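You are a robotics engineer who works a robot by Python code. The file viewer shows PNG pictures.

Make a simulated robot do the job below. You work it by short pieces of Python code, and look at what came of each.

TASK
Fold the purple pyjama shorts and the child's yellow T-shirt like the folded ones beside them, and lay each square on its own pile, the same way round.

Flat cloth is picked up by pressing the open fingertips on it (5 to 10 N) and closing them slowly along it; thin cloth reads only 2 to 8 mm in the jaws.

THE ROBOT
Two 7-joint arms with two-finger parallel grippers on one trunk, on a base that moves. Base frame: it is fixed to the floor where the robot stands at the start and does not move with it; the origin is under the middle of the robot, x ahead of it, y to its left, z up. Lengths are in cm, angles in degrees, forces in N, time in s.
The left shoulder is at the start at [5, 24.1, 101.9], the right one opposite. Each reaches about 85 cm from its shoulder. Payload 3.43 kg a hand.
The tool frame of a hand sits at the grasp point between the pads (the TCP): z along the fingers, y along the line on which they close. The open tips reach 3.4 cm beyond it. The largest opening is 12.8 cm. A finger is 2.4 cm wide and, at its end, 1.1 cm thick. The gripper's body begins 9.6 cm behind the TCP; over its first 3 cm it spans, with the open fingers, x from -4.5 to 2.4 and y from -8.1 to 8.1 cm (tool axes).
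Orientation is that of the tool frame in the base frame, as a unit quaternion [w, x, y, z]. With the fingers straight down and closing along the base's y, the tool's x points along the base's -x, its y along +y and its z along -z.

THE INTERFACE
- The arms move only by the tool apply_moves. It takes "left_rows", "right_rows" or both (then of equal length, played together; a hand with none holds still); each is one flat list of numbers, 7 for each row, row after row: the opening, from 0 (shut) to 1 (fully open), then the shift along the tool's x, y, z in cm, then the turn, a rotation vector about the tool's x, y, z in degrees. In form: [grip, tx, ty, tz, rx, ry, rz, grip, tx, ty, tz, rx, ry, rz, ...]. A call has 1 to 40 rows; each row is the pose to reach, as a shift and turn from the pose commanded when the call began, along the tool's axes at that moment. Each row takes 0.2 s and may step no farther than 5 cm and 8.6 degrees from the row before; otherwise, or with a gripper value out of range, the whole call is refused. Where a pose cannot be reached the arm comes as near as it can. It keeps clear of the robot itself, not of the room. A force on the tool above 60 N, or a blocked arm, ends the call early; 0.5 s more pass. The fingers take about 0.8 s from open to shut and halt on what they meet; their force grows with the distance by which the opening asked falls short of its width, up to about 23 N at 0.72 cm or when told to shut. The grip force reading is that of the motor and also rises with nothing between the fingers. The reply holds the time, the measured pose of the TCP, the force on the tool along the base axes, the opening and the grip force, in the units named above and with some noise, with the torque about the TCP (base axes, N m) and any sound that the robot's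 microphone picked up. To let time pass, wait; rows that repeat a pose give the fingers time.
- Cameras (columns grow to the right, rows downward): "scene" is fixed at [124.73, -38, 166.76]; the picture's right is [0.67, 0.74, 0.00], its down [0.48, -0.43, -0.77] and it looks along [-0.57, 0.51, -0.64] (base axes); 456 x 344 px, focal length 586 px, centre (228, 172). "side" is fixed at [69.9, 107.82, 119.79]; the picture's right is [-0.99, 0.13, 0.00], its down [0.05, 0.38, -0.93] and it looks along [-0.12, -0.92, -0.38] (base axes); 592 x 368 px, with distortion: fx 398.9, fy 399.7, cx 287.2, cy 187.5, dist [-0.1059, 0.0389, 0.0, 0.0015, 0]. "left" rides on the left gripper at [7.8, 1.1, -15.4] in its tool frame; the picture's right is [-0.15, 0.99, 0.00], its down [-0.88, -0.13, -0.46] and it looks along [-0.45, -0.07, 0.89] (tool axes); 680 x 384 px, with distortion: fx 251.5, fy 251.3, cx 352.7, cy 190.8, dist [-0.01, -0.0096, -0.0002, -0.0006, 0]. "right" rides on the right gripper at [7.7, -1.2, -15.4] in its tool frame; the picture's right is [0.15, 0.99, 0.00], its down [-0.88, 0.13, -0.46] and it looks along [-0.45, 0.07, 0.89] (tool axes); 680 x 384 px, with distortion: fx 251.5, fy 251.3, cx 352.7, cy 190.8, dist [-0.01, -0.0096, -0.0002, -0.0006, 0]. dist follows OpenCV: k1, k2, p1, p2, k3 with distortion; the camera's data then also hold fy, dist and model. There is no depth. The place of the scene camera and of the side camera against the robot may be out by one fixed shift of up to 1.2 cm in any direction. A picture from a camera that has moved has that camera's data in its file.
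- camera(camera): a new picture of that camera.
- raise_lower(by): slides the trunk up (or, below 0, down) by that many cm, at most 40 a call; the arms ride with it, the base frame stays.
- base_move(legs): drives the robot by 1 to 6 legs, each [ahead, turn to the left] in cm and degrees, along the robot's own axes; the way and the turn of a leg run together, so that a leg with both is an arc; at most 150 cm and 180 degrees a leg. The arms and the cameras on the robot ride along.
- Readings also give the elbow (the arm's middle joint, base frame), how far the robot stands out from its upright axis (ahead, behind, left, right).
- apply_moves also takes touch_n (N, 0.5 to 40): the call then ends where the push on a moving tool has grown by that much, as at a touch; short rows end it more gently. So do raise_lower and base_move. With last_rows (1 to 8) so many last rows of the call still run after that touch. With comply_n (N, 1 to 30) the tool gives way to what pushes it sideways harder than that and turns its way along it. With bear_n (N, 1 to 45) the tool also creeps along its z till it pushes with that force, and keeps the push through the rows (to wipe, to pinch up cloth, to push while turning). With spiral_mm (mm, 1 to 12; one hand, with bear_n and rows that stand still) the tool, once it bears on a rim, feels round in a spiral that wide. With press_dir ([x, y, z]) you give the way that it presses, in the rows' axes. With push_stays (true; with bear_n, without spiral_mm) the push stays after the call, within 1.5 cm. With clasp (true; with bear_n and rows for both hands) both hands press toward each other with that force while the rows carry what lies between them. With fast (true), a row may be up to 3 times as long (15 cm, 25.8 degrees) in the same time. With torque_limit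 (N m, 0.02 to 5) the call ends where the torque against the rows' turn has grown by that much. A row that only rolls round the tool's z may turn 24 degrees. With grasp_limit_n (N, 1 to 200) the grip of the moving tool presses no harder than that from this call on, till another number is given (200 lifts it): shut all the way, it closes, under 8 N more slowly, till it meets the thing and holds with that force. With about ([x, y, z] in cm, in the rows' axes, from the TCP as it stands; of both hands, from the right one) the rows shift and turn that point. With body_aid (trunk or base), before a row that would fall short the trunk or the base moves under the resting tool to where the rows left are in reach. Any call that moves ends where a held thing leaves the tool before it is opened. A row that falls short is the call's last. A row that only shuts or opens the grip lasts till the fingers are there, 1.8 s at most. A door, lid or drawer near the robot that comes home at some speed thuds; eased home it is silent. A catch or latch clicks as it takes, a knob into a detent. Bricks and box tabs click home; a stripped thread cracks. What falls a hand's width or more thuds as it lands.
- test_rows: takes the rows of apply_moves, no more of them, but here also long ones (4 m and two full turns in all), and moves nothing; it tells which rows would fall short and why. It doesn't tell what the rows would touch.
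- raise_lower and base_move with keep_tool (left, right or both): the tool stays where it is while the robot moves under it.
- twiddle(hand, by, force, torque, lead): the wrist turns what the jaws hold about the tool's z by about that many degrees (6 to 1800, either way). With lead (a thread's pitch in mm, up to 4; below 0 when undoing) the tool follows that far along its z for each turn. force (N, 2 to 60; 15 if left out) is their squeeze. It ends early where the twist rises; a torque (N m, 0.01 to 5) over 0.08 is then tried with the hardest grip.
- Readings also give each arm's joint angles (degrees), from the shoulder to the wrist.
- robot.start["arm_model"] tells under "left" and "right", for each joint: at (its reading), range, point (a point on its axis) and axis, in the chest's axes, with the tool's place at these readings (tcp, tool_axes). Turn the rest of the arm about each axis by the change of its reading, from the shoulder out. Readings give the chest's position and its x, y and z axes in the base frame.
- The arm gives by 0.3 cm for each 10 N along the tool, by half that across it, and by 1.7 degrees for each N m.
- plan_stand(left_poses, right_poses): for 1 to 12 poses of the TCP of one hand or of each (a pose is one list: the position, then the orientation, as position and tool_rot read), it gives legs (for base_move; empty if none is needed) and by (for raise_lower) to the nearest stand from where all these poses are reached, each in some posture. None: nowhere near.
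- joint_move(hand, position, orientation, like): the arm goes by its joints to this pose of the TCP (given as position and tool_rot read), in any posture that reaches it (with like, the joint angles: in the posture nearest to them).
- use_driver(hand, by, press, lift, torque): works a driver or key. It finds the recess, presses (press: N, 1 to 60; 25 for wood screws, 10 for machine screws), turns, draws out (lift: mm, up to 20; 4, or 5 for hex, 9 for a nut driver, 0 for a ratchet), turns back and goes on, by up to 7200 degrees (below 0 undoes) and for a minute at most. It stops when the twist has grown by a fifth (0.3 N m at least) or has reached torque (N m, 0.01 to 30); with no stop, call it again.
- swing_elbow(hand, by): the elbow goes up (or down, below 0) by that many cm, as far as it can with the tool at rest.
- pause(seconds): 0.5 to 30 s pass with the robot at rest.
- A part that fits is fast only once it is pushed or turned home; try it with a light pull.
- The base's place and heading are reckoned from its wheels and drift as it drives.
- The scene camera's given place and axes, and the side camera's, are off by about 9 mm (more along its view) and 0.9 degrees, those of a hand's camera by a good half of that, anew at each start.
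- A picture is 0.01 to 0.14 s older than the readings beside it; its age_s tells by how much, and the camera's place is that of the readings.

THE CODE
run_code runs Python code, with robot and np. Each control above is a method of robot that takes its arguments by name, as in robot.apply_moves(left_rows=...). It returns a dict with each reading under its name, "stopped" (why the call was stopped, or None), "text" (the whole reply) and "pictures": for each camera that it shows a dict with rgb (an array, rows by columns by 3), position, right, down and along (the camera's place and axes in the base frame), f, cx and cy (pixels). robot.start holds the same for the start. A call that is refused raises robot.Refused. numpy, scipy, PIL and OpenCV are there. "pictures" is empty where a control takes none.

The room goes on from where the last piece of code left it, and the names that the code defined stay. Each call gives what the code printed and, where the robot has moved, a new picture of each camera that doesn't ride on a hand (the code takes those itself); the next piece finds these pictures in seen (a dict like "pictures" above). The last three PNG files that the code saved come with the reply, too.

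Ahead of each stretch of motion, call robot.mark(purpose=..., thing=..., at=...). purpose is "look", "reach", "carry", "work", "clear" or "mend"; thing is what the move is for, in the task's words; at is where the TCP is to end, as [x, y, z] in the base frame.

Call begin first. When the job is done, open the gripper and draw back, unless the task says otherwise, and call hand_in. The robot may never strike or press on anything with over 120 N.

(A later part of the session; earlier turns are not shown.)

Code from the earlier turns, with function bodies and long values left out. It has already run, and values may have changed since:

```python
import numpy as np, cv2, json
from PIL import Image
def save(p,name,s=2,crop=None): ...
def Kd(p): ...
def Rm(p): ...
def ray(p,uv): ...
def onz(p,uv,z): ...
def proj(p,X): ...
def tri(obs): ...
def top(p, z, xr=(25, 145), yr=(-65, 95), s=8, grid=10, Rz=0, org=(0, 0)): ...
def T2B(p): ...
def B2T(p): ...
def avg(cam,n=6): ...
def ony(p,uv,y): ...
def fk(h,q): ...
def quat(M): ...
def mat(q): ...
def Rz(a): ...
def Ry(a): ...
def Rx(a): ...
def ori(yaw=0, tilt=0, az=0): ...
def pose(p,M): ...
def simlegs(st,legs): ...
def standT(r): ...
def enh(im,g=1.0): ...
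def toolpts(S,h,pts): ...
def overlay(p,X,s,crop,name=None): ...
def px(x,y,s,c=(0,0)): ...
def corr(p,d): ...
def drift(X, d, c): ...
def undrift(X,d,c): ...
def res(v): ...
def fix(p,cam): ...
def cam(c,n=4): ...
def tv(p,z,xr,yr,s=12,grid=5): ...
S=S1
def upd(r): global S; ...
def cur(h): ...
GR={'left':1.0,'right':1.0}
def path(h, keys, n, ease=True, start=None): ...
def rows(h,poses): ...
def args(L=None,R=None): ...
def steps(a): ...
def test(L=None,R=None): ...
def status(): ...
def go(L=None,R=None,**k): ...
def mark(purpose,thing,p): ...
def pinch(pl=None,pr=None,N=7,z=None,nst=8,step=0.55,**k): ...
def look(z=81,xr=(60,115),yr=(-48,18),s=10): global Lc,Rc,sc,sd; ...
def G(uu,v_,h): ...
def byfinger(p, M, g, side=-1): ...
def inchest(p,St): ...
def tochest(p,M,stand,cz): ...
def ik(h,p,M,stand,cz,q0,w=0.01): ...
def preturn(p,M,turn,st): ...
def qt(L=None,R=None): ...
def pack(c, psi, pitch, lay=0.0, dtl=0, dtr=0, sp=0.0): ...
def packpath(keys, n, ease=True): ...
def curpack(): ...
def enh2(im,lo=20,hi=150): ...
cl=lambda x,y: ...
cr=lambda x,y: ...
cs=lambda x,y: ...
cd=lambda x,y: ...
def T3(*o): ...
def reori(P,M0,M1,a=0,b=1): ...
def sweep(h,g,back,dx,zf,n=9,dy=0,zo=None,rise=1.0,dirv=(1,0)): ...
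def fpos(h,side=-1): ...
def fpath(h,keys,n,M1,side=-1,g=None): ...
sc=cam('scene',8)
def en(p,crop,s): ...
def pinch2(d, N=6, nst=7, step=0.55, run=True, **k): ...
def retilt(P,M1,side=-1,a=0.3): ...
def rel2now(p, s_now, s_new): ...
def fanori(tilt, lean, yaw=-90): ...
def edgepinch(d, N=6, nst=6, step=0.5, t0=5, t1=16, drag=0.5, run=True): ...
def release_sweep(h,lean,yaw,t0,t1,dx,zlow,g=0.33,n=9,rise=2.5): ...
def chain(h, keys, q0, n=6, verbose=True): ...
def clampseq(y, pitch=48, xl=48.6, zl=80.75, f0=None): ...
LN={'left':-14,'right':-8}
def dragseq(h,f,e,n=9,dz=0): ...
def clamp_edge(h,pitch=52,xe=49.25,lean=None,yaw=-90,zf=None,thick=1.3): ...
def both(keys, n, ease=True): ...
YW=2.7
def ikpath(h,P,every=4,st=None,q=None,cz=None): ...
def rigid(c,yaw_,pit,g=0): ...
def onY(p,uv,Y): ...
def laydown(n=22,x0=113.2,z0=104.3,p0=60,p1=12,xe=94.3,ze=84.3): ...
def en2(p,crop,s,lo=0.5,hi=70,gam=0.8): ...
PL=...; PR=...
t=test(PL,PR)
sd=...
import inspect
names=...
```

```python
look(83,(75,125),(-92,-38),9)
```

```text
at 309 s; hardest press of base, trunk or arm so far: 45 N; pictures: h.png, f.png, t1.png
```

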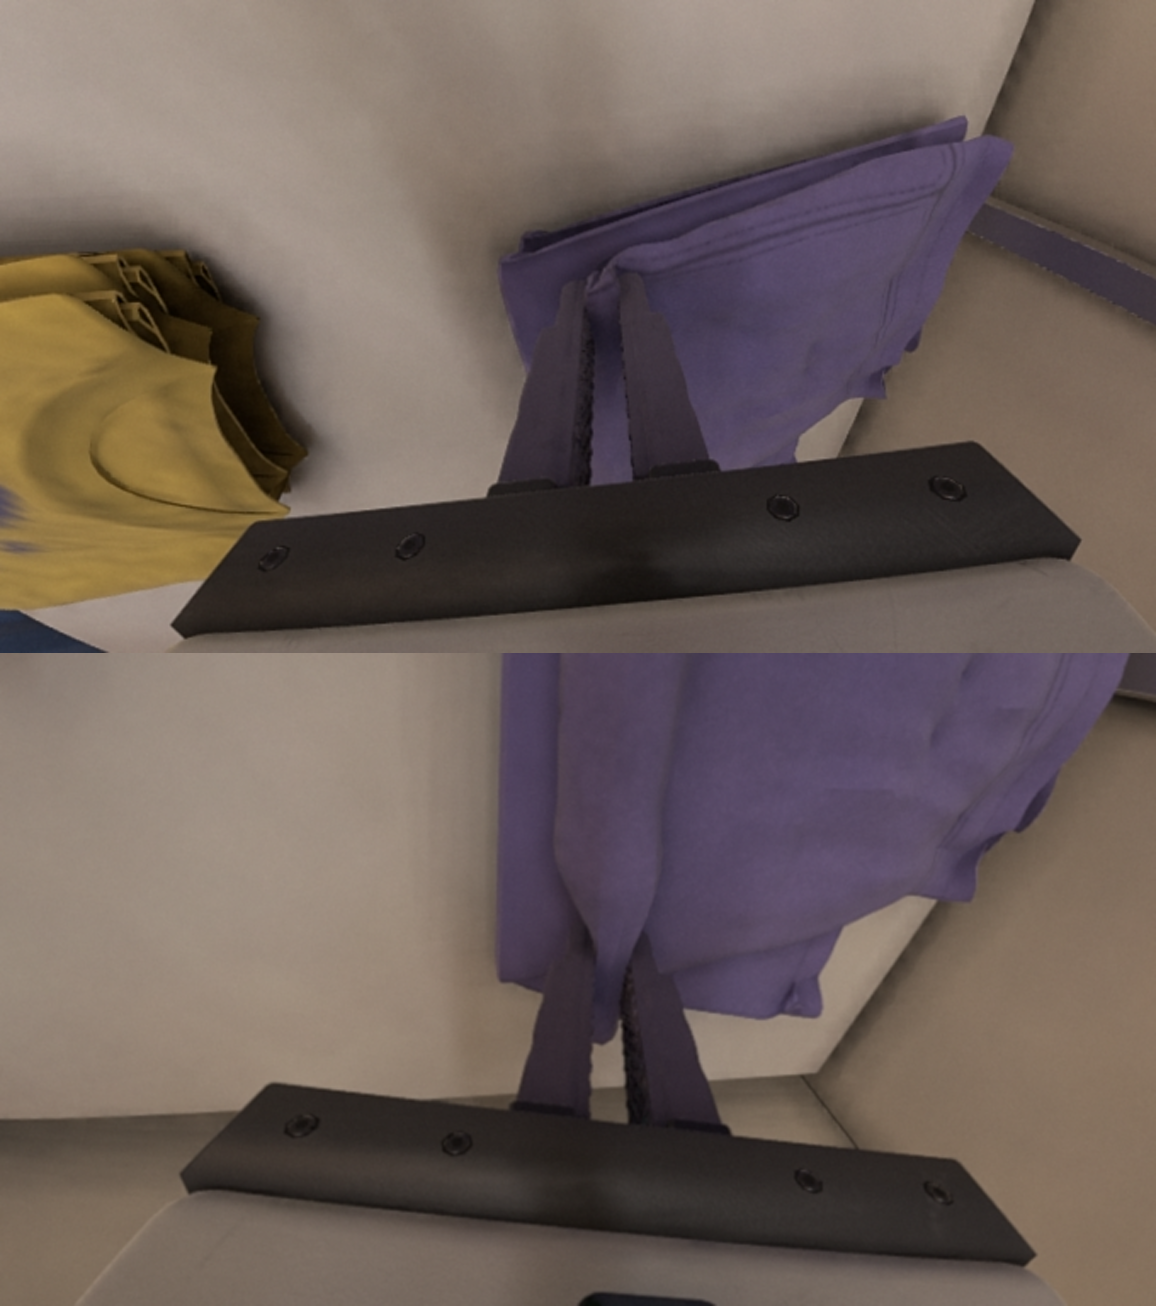

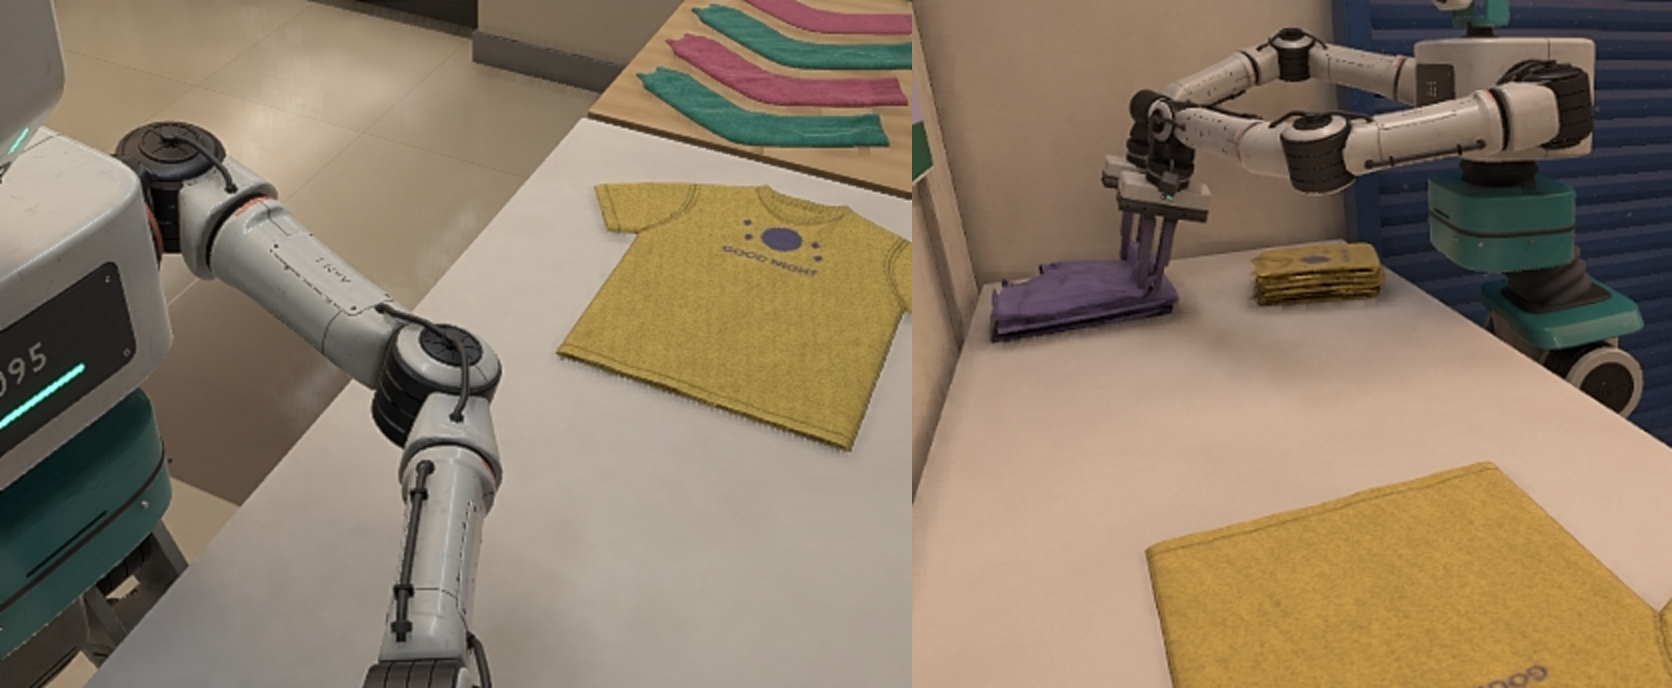

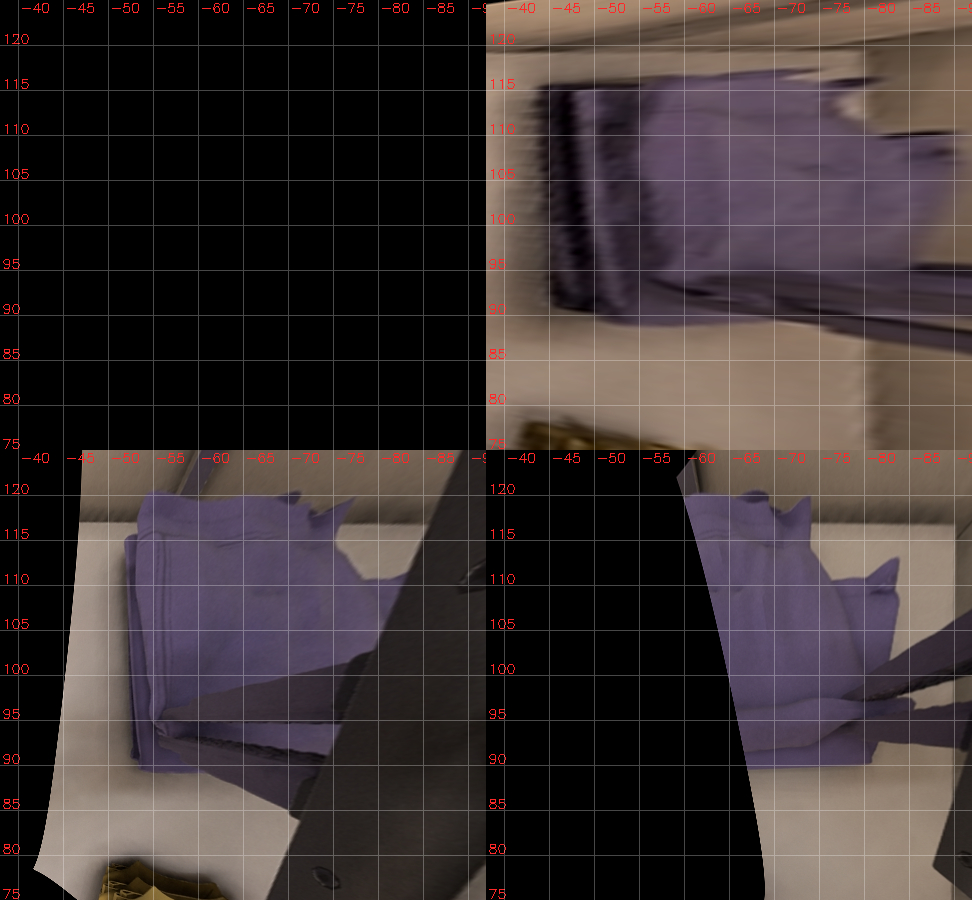

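```python
def openfar(h,g1,p1,n=5,dx=0,dz=0):
    p,M=cur(h);g0=S[h+'_opening']/12.8;f0=p+g0*6.4*M[:,1];out=[]
    for i in range(n):
        u_=(i+1)/n;gi=g0+(g1-g0)*u_;Mi=fanori(15.7+(p1-15.7)*u_,LN[h],-90+YW)
        out.append((byfinger(f0+np.array([dx,0,dz])*u_,Mi,gi,1),Mi,gi))
    return out
PL=openfar('left',0.55,11,dx=-0.5);PR=openfar('right',0.55,9,dx=-0.5)
ikpath('left',PL,2);ikpath('right',PR,2);t=test(PL,PR)
print(robot.start['arm_model']['right']['range'],robot.start['arm_model']['left']['range'])
```

```text
left [ 92. -56.  85.] [ 80.  -3. -76.  58.  66. -79. -22.] 0.0 [ 73. -23. 107.]
  left [ 91. -56.  84.] [ 79.  -3. -76.  60.  67. -80. -21.] 0.0 [ 73. -23. 107.]
  left [ 90. -56.  84.] [ 79.  -3. -76.  61.  67. -81. -20.] 0.0 [ 73. -23. 107.]
  right [ 94. -77.  85.] [ 107.   34. -124.   70.  -80.   63.  -66.] 0.0 [ 60. -82. 119.]
  right [ 92. -77.  85.] [ 107.   34. -124.   70.  -79.   66.  -67.] 0.0 [ 60. -82. 119.]
  right [ 91. -77.  85.] [ 107.   34. -124.   71.  -79.   67.  -67.] 0.0 [ 60. -82. 119.]
left_rows max step 0.64 0.9
right_rows max step 0.61 1.3
every row is in reach
[[-66.0, 170.0], [-23.0, 147.0], [-147.0, 147.0], [2.0, 144.0], [-164.0, 164.0], [-115.0, 115.0], [-172.0, 172.0]] [[-66.0, 170.0], [-23.0, 147.0], [-147.0, 147.0], [2.0, 144.0], [-164.0, 164.0], [-115.0, 115.0], [-172.0, 172.0]]
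at 309 s; hardest press of base, trunk or arm so far: 45 N; pictures: scene, side
```

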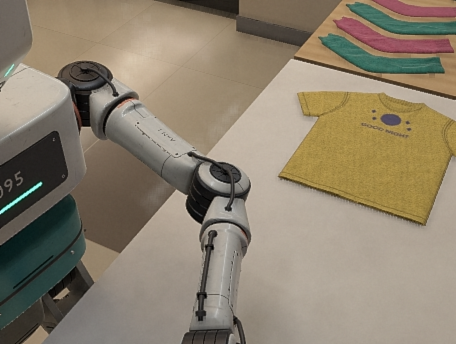

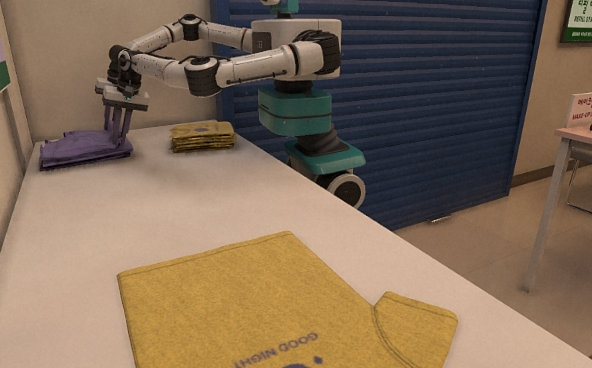

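```python
status()
assert abs(S['clock']-307.8)<3 and GR['left']==0 and GR['right']==0
PL=openfar('left',0.55,11,dx=-0.5);PR=openfar('right',0.55,9,dx=-0.5)
PL+= [PL[-1]];PR+=[PR[-1]]
mark('clear','purple pyjama shorts',PR[-1][0])
go(PL,PR)
look(84,(75,125),(-92,-38),9)
```

```text
left tip [ 93.78 -55.7   84.92] z [ 0.27 -0.23 -0.94] y [0.96 0.04 0.27] open 1.24 gf 22.7 F [1.8, -0.8, 4.7] q [80.0, -2.6, -76.5, 59.0, 64.8, -77.9, -21.6] elb [ 73.23 -22.71 107.21]
right tip [ 94.85 -77.12  84.96] z [ 0.27 -0.13 -0.95] y [0.96 0.05 0.27] open 1.27 gf 17.4 F [0.9, 1.1, 2.7] q [107.4, 34.8, -124.2, 72.0, -82.5, 61.1, -64.2] elb [ 60.04 -82.68 118.9 ]
stand [ 34.78 -38.51  -7.7 ] chest z 112.08 clock 307.8 stopped None
["left joints allow a turn about the tool's z of: [150.0, -200.0]", "right joints allow a turn about the tool's z of: [240.0, -100.0]", 'hardest press of base, trunk or arm so far: 45 N', 'stops so far: 2']
left tip [ 90.34 -55.85  84.34] z [ 0.19 -0.23 -0.95] y [0.98 0.05 0.19] open 7.1 gf 0.0 F [0.2, 0.1, 1.3] q [78.5, -1.7, -75.4, 63.3, 66.9, -81.3, -18.4] elb [ 73.18 -22.27 106.4 ]
right tip [ 91.37 -77.27  84.37] z [ 0.15 -0.13 -0.98] y [0.99 0.04 0.15] open 7.07 gf 0.4 F [1.9, 0.4, -1.2] q [107.8, 35.3, -124.3, 72.9, -79.5, 67.6, -65.8] elb [ 59.85 -82.93 119.  ]
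stand [ 34.78 -38.51  -7.7 ] chest z 112.08 clock 310.9 stopped None
at 311 s; hardest press of base, trunk or arm so far: 45 N; pictures: scene, side, h.png, f.png, t1.png
```

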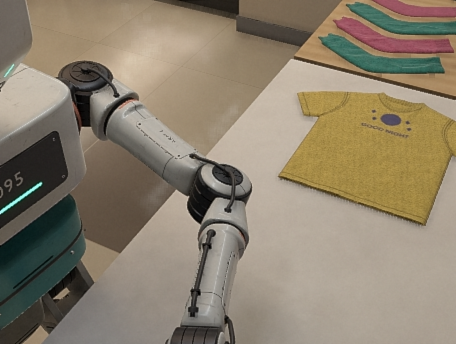

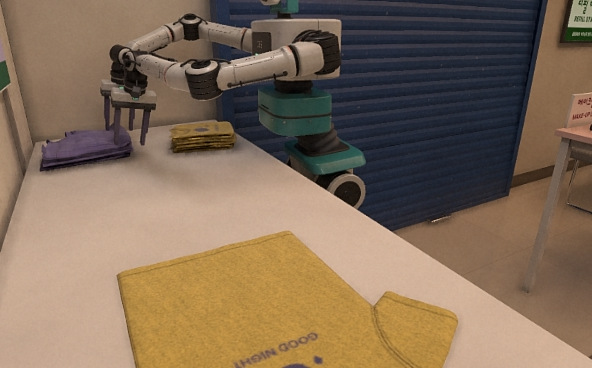

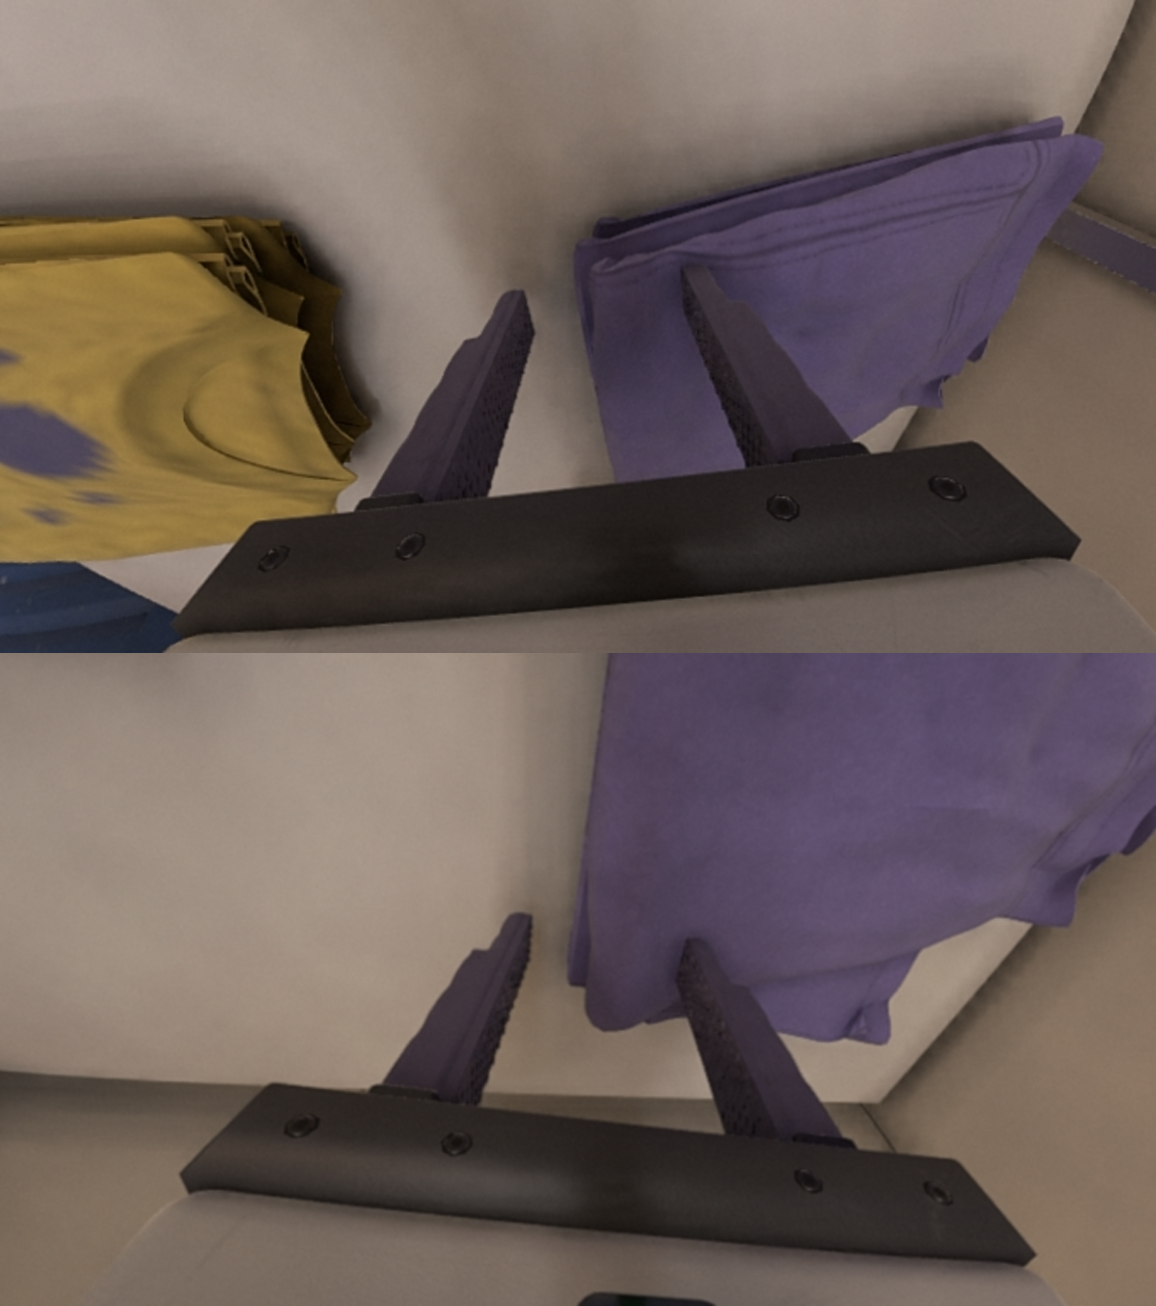

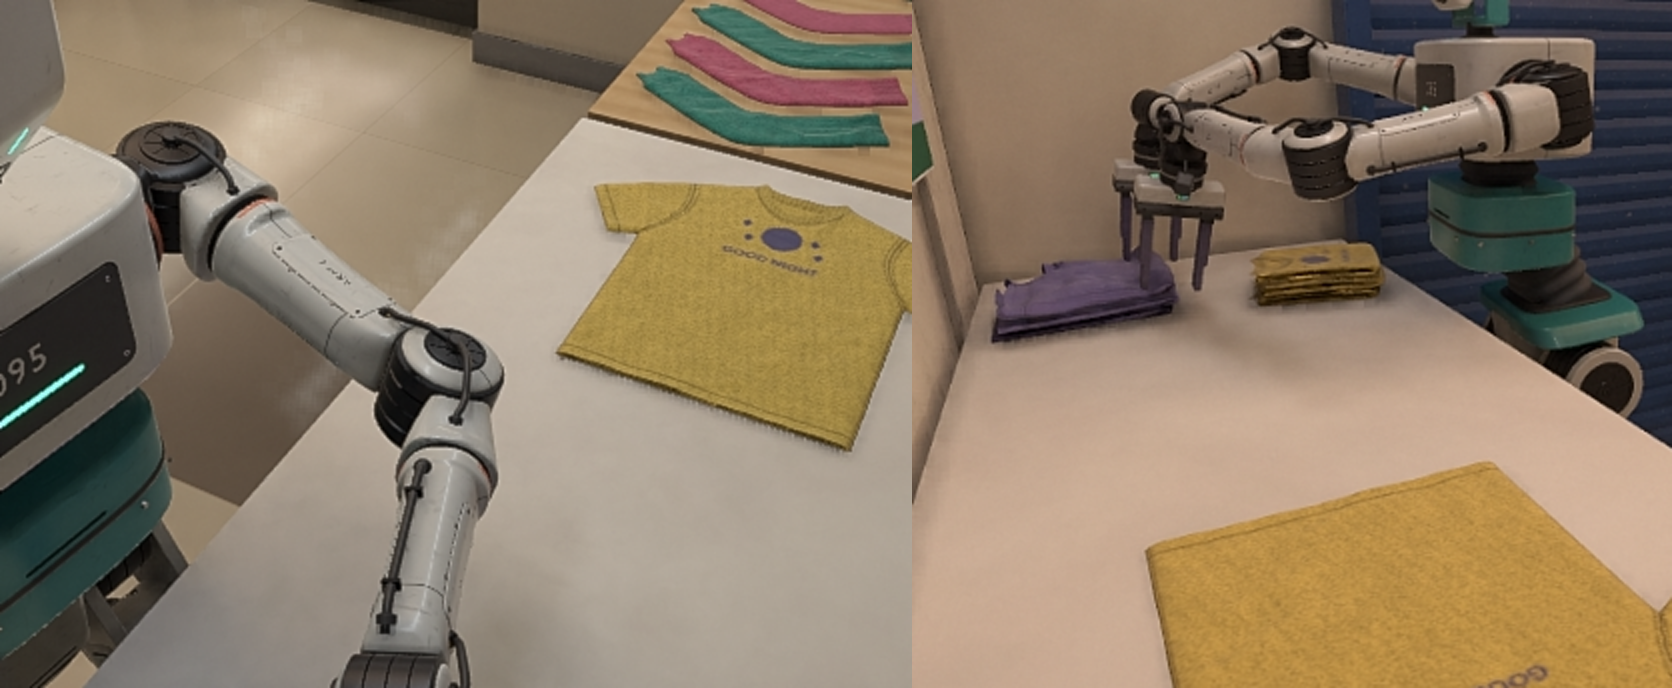

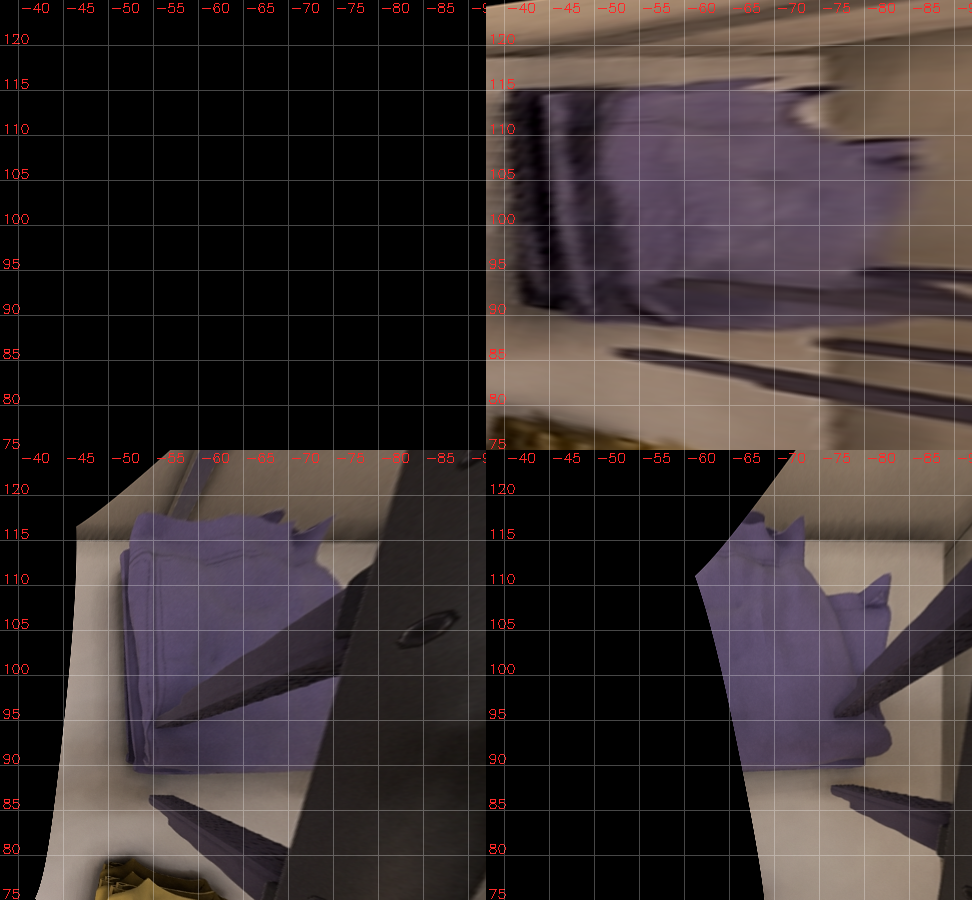

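```python
pl,Ml=cur('left');pr,Mr=cur('right')
PL=path('left',[(0.4,pl+[0,0.3,5],None,0.5),(1,pl+[-1,9,15],fanori(12,-8,-90+YW),0.42)],8)
PR=path('right',[(0.4,pr+[0,0.3,5],None,0.5),(1,pr+[0,10,15],fanori(10,-4,-90+YW),0.42)],8)
ikpath('left',PL,2);q=ikpath('right',PR,2);t=test(PL,PR)
for uv in [(237,30),(237,22),(290,45),(200,10)]: print(uv,B2T(onz(sc,uv,0)))
if 'every row' in t:
    mark('clear','purple pyjama shorts',PR[-1][0]);go(PL,PR)
    look(84,(80,125),(-92,-42),10)
```

```text
left [ 90. -56.  87.] [ 81.  -3. -74.  61.  69. -83. -20.] 0.0 [ 73. -23. 108.]
  left [ 90. -55.  91.] [ 85.  -3. -72.  61.  71. -87. -20.] 0.0 [ 73. -23. 110.]
  left [ 90. -51.  96.] [ 90.   2. -70.  67.  73. -95. -19.] 0.0 [ 74. -20. 113.]
  left [ 89. -47.  99.] [  93.    7.  -68.   73.   76. -101.  -18.] 0.0 [ 74. -17. 114.]
  right [ 91. -77.  87.] [ 109.   34. -124.   70.  -78.   70.  -68.] 0.0 [ 60. -82. 120.]
  right [ 91. -77.  91.] [ 113.   34. -122.   70.  -76.   74.  -69.] 0.0 [ 59. -82. 122.]
  right [ 91. -72.  96.] [ 117.   31. -119.   71.  -72.   78.  -66.] 0.0 [ 59. -81. 124.]
  right [ 91. -67.  99.] [ 120.   27. -117.   70.  -69.   82.  -63.] 0.0 [ 60. -79. 125.]
left_rows max step 3.28 1.5
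right_rows max step 3.47 1.1
every row is in reach
(237, 30) [-45.59 210.62   0.  ]
(237, 22) [-50.5  220.01   0.  ]
(290, 45) [ -9.56 208.64   0.  ]
(200, 10) [-79.38 223.73   0.  ]
["left joints allow a turn about the tool's z of: [150.0, -190.0]", "right joints allow a turn about the tool's z of: [240.0, -110.0]", 'hardest press of base, trunk or arm so far: 45 N', 'stops so far: 2']
left tip [ 89.39 -46.8   99.33] z [ 0.21 -0.13 -0.97] y [0.98 0.04 0.2 ] open 5.42 gf 0.0 F [-1.0, -0.4, -0.3] q [92.4, 7.8, -67.7, 74.6, 76.6, -101.6, -17.1] elb [ 74.4  -17.08 114.1 ]
right tip [ 91.29 -67.27  99.3 ] z [ 0.17 -0.06 -0.98] y [0.98 0.05 0.17] open 5.27 gf 0.0 F [-0.3, 2.3, -1.9] q [120.4, 27.8, -116.4, 72.2, -69.4, 81.7, -61.5] elb [ 59.8  -79.19 125.6 ]
stand [ 34.78 -38.51  -7.7 ] chest z 112.08 clock 313.4 stopped None
at 313 s; hardest press of base, trunk or arm so far: 45 N; pictures: scene, side, h.png, f.png, t1.png
```

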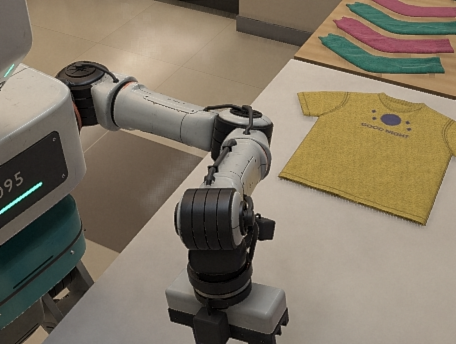

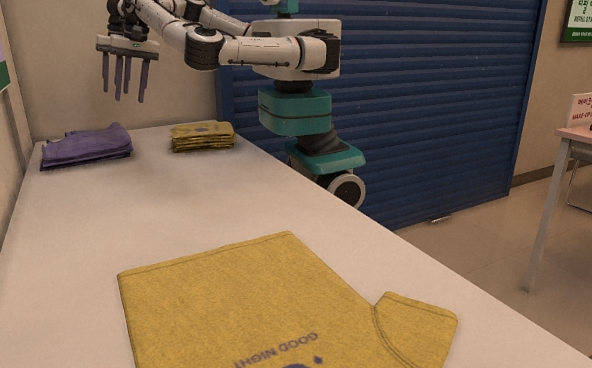

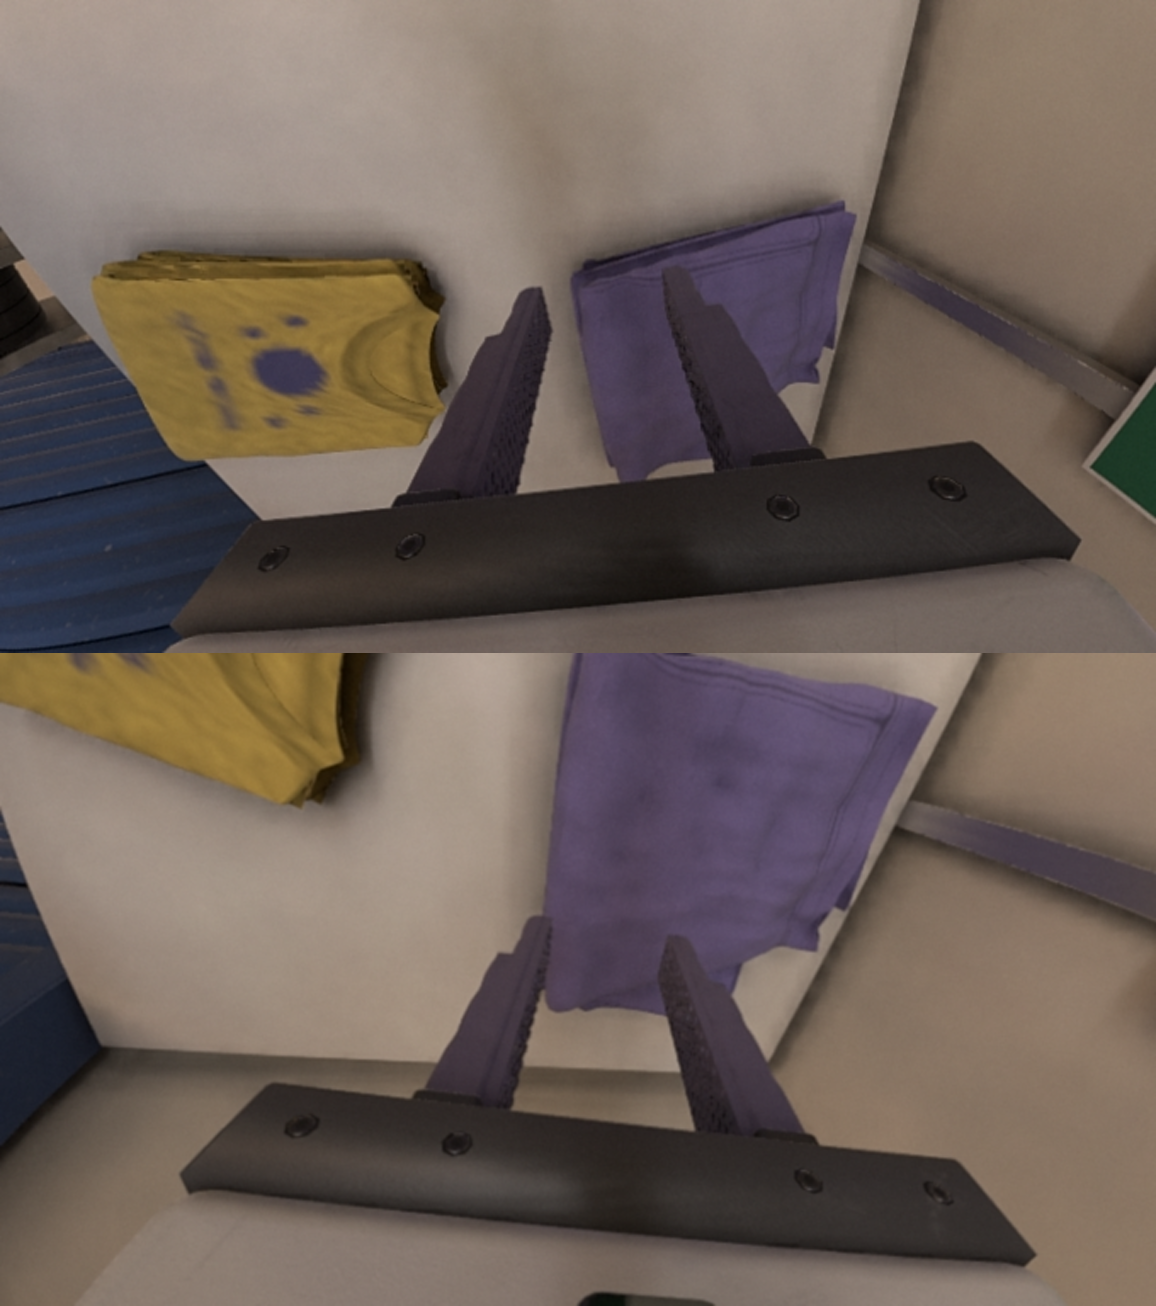

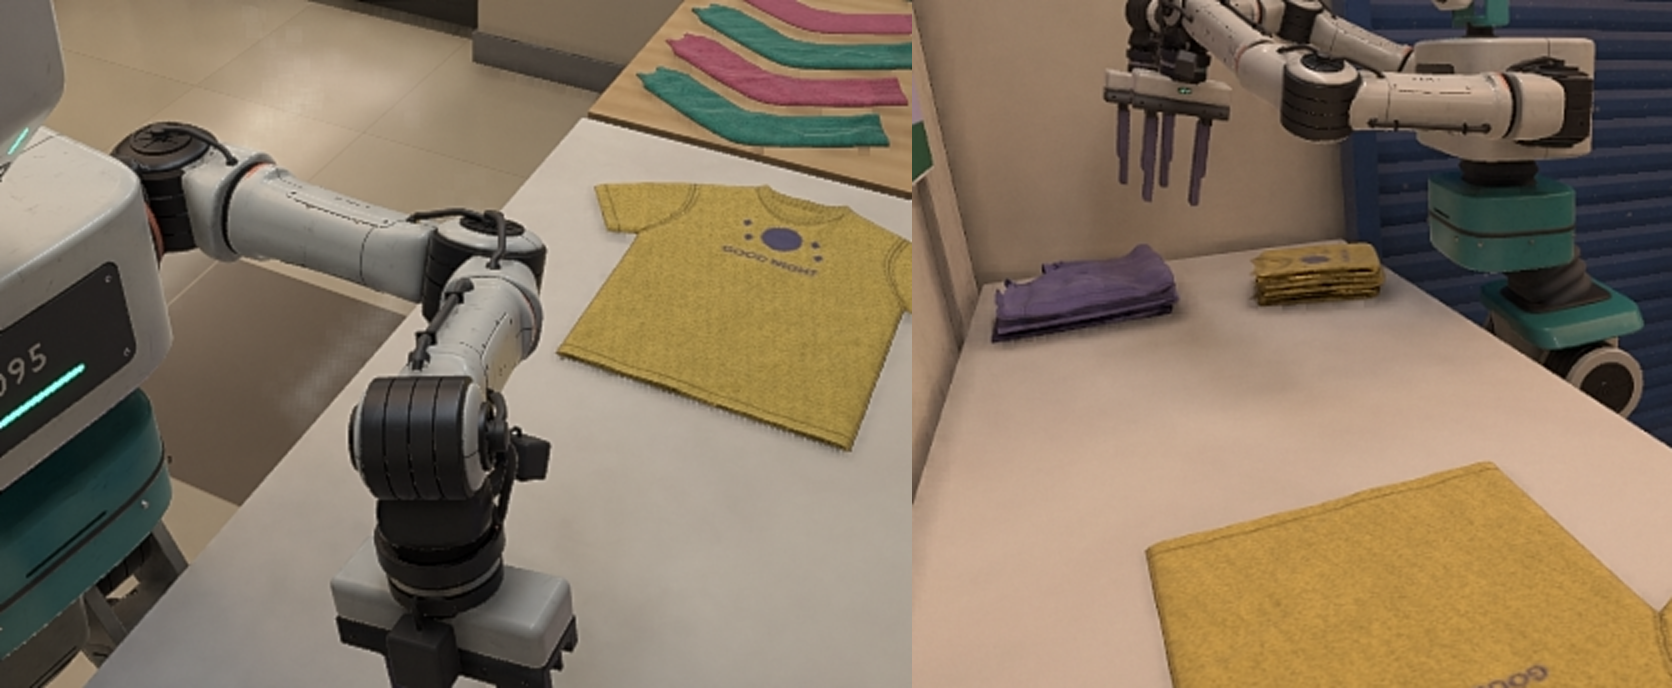

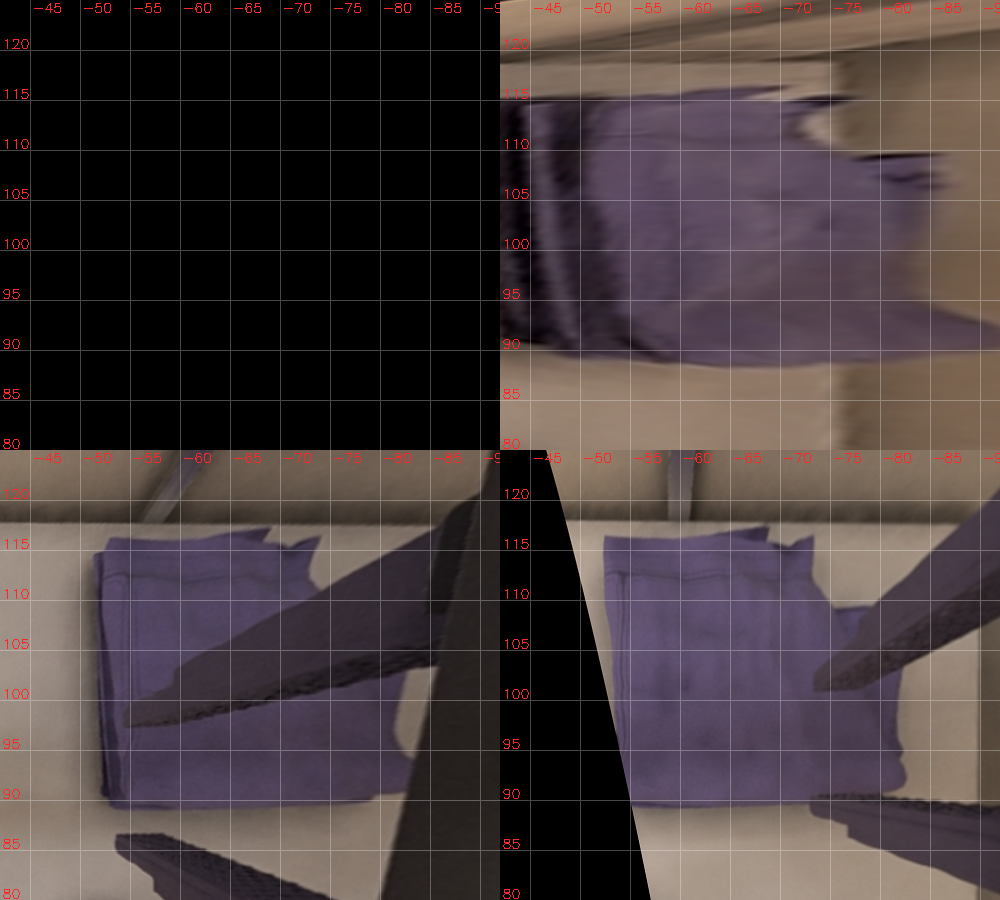

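```python
sd=cam('side',10);Lc=cam('left',8);Rc=cam('right',8)
s0=robot.start['pictures']['side']
a=en(sd,(30,110,150,180),9);b=en(s0,(30,110,150,180),9)
Image.fromarray(np.vstack([a,b])).save('a.png')
Image.fromarray(np.hstack([en(Rc,(300,0,570,230),4)])).save('b.png')
Image.fromarray(np.hstack([tv(Lc,85.7,(48,84),(-72,-38),26)])).save('c.png')
PILE_L0=Lc
```

```text
at 313 s; hardest press of base, trunk or arm so far: 45 N; pictures: a.png, b.png, c.png
```

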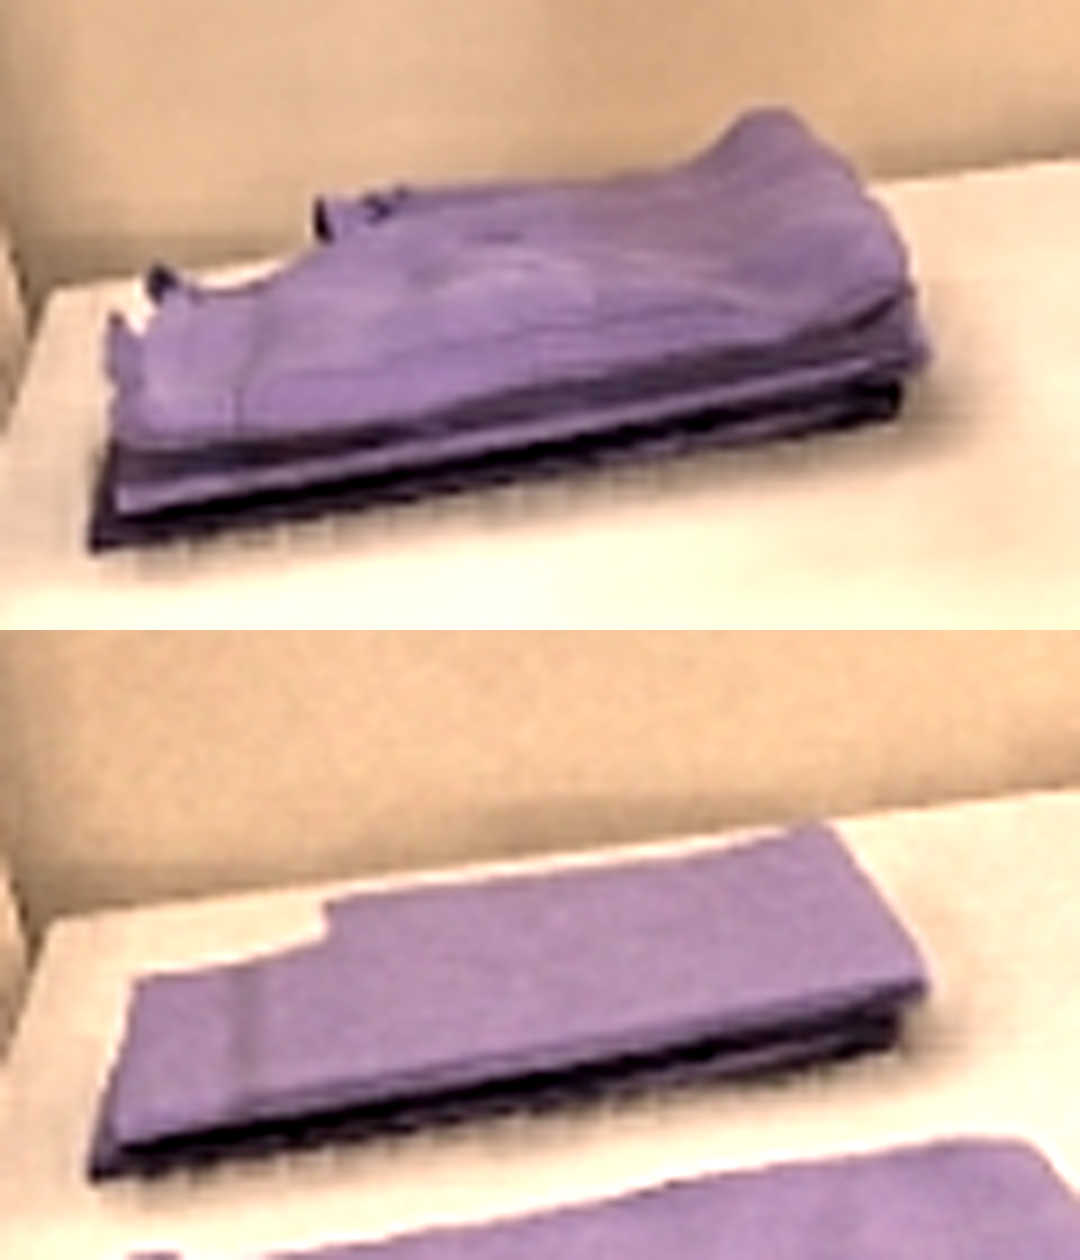

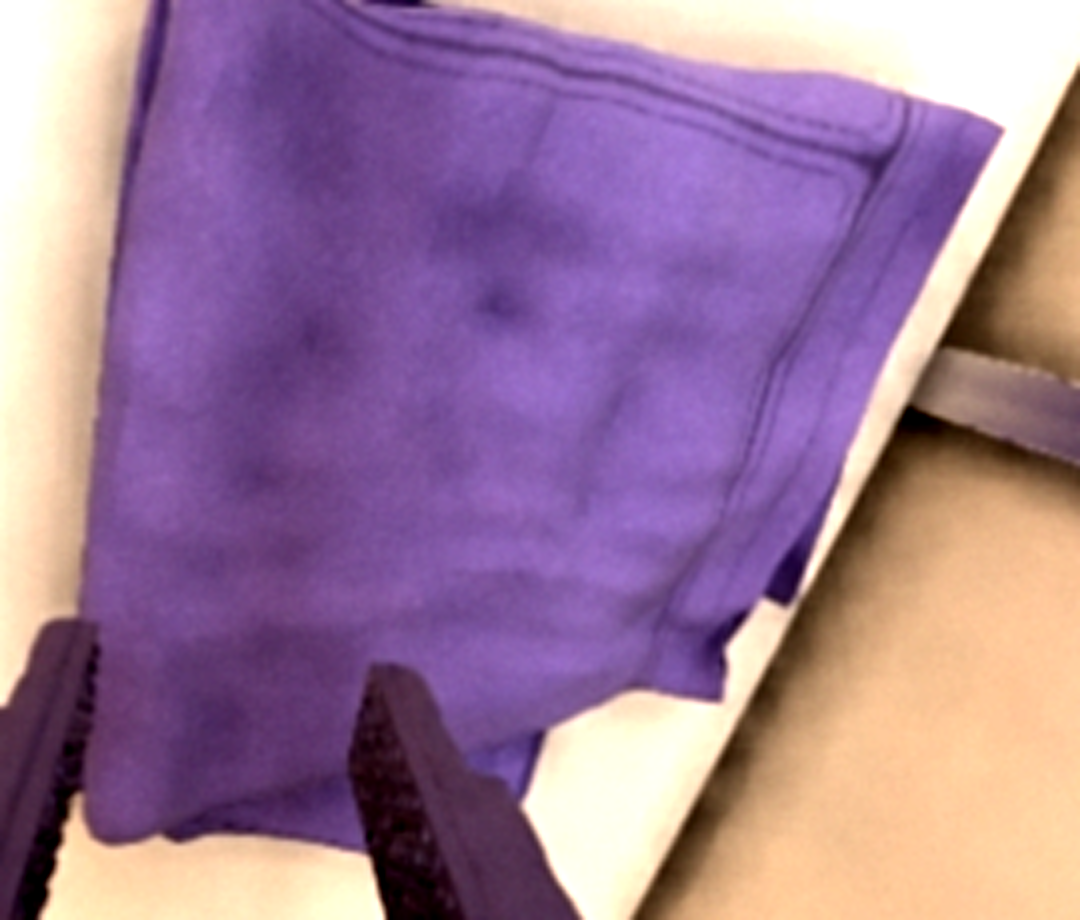

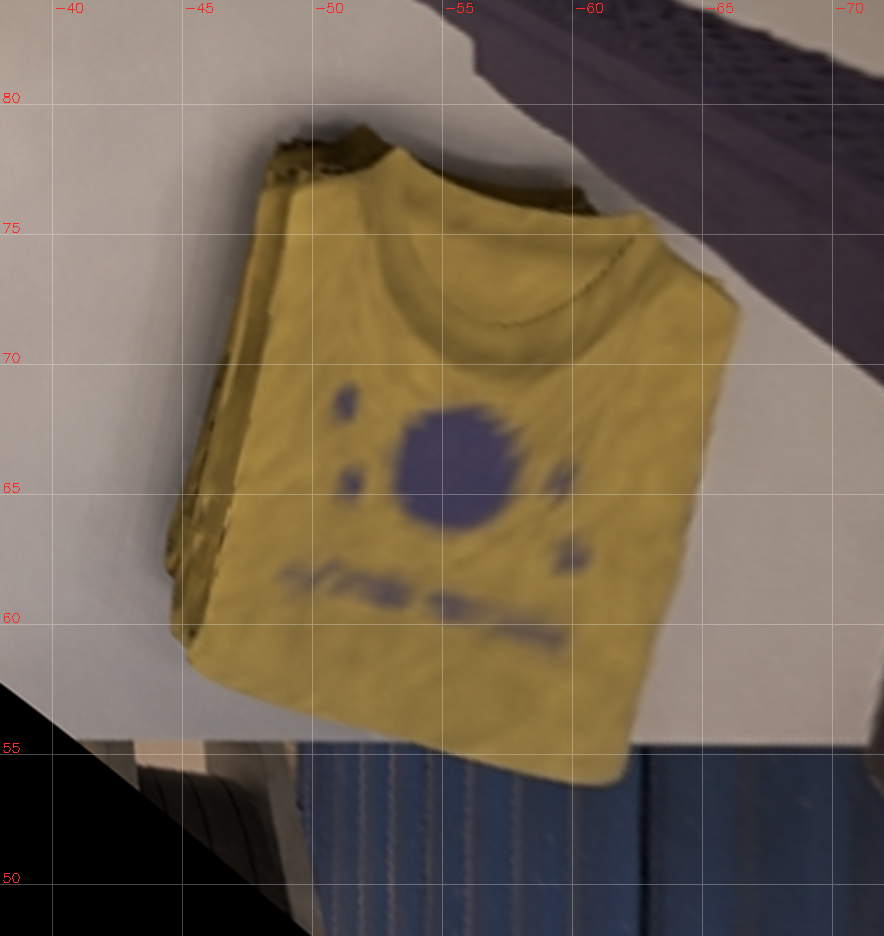

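```python
print(T3((sd,px(765,108,9,(30,110))),(Rc,px(135,838,4,(300,0)))))
for Y in(-78,-80,-82): print(Y,onY(sd,px(765,108,9,(30,110)),Y),onY(s0,px(820,192,9,(30,110)),Y),onY(sd,px(650,168,9,(30,110)),Y),onY(sd,px(470,187,9,(30,110)),Y))
print(onY(sd,px(125,440,9,(30,110)),-52.5),onY(sd,px(125,495,9,(30,110)),-52.0),onY(sd,px(92,550,9,(30,110)),-51.5))
print(onY(sd,px(900,288,9,(30,110)),-54),onY(sd,px(925,350,9,(30,110)),-53.5),onY(sd,px(895,415,9,(30,110)),-53))
print(T3((Lc,px(622,482,1.7)),(Rc,px(135,838,4,(300,0)))))
```

```text
(array([ 92.2 , -79.98,  86.89]), [0.35, 0.35])
-78 [ 91.95 -78.    87.19] [ 92.09 -78.    84.1 ] [ 96.71 -78.    85.31] [103.55 -78.    85.42]
-80 [ 91.85 -80.    86.78] [ 91.97 -80.    83.65] [ 96.68 -80.    84.87] [103.6  -80.    84.99]
-82 [ 91.76 -82.    86.37] [ 91.84 -82.    83.19] [ 96.64 -82.    84.44] [103.65 -82.    84.56]
[114.81 -52.5   84.05] [115.13 -52.    82.36] [116.42 -51.5   80.82]
[ 89.55 -54.    85.23] [ 89.05 -53.5   83.01] [ 90.44 -53.    80.95]
(array([ 91.85, -80.85,  85.47]), [0.98, 0.98])
at 313 s; hardest press of base, trunk or arm so far: 45 N; pictures: none, as the robot has not moved
```

```python
print(S['text'])
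sc=cam('scene',8);sd=cam('side',8)
Image.fromarray(np.hstack([tv(sc,80.5,(50,116),(5,68),12),tv(sd,80.5,(50,116),(5,68),12)])).save('a.png')
```

```text
clock: 313.4
left_position: [99.15, -13.75, 102.53]
left_tool_rot: [0.114, 0.56, 0.819, 0.045]
left_force: [-1.0, -0.4, -0.3]
left_ft_torque: [-0.06, -0.1, 0.04]
left_opening: 5.42
left_finger_force: 0.0
left_joint angles: [92.4, 7.8, -67.7, 74.6, 76.6, -101.6, -17.1]
left_elbow: [75.8, 9.0, 114.1]
right_position: [108.03, -32.56, 102.55]
right_tool_rot: [0.075, 0.557, 0.826, 0.051]
right_force: [-0.3, 2.3, -1.9]
right_ft_torque: [-0.59, -0.07, -0.03]
right_opening: 5.27
right_finger_force: 0.0
right_joint angles: [120.4, 27.8, -116.4, 72.2, -69.4, 81.7, -61.5]
right_elbow: [83.0, -54.4, 125.6]
left joints allow a turn about the tool's z of: [150.0, -190.0]
right joints allow a turn about the tool's z of: [240.0, -110.0]
trunk travel left (down, up): [-29.2, 10.9]
robot x, y, heading: [45.73, -24.53, 12.0]
stands out: [64.0, 28.0, 34.0, 44.0]
chest position: [46.17, -24.41, 112.08]
chest axes: [[0.9781, 0.208, 0.0], [-0.208, 0.9781, 0.0], [0.0, 0.0, 1.0]]
hardest press of base, trunk or arm so far: 45 N
stops so far: 2
at 313 s; hardest press of base, trunk or arm so far: 45 N; pictures: a.png
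```

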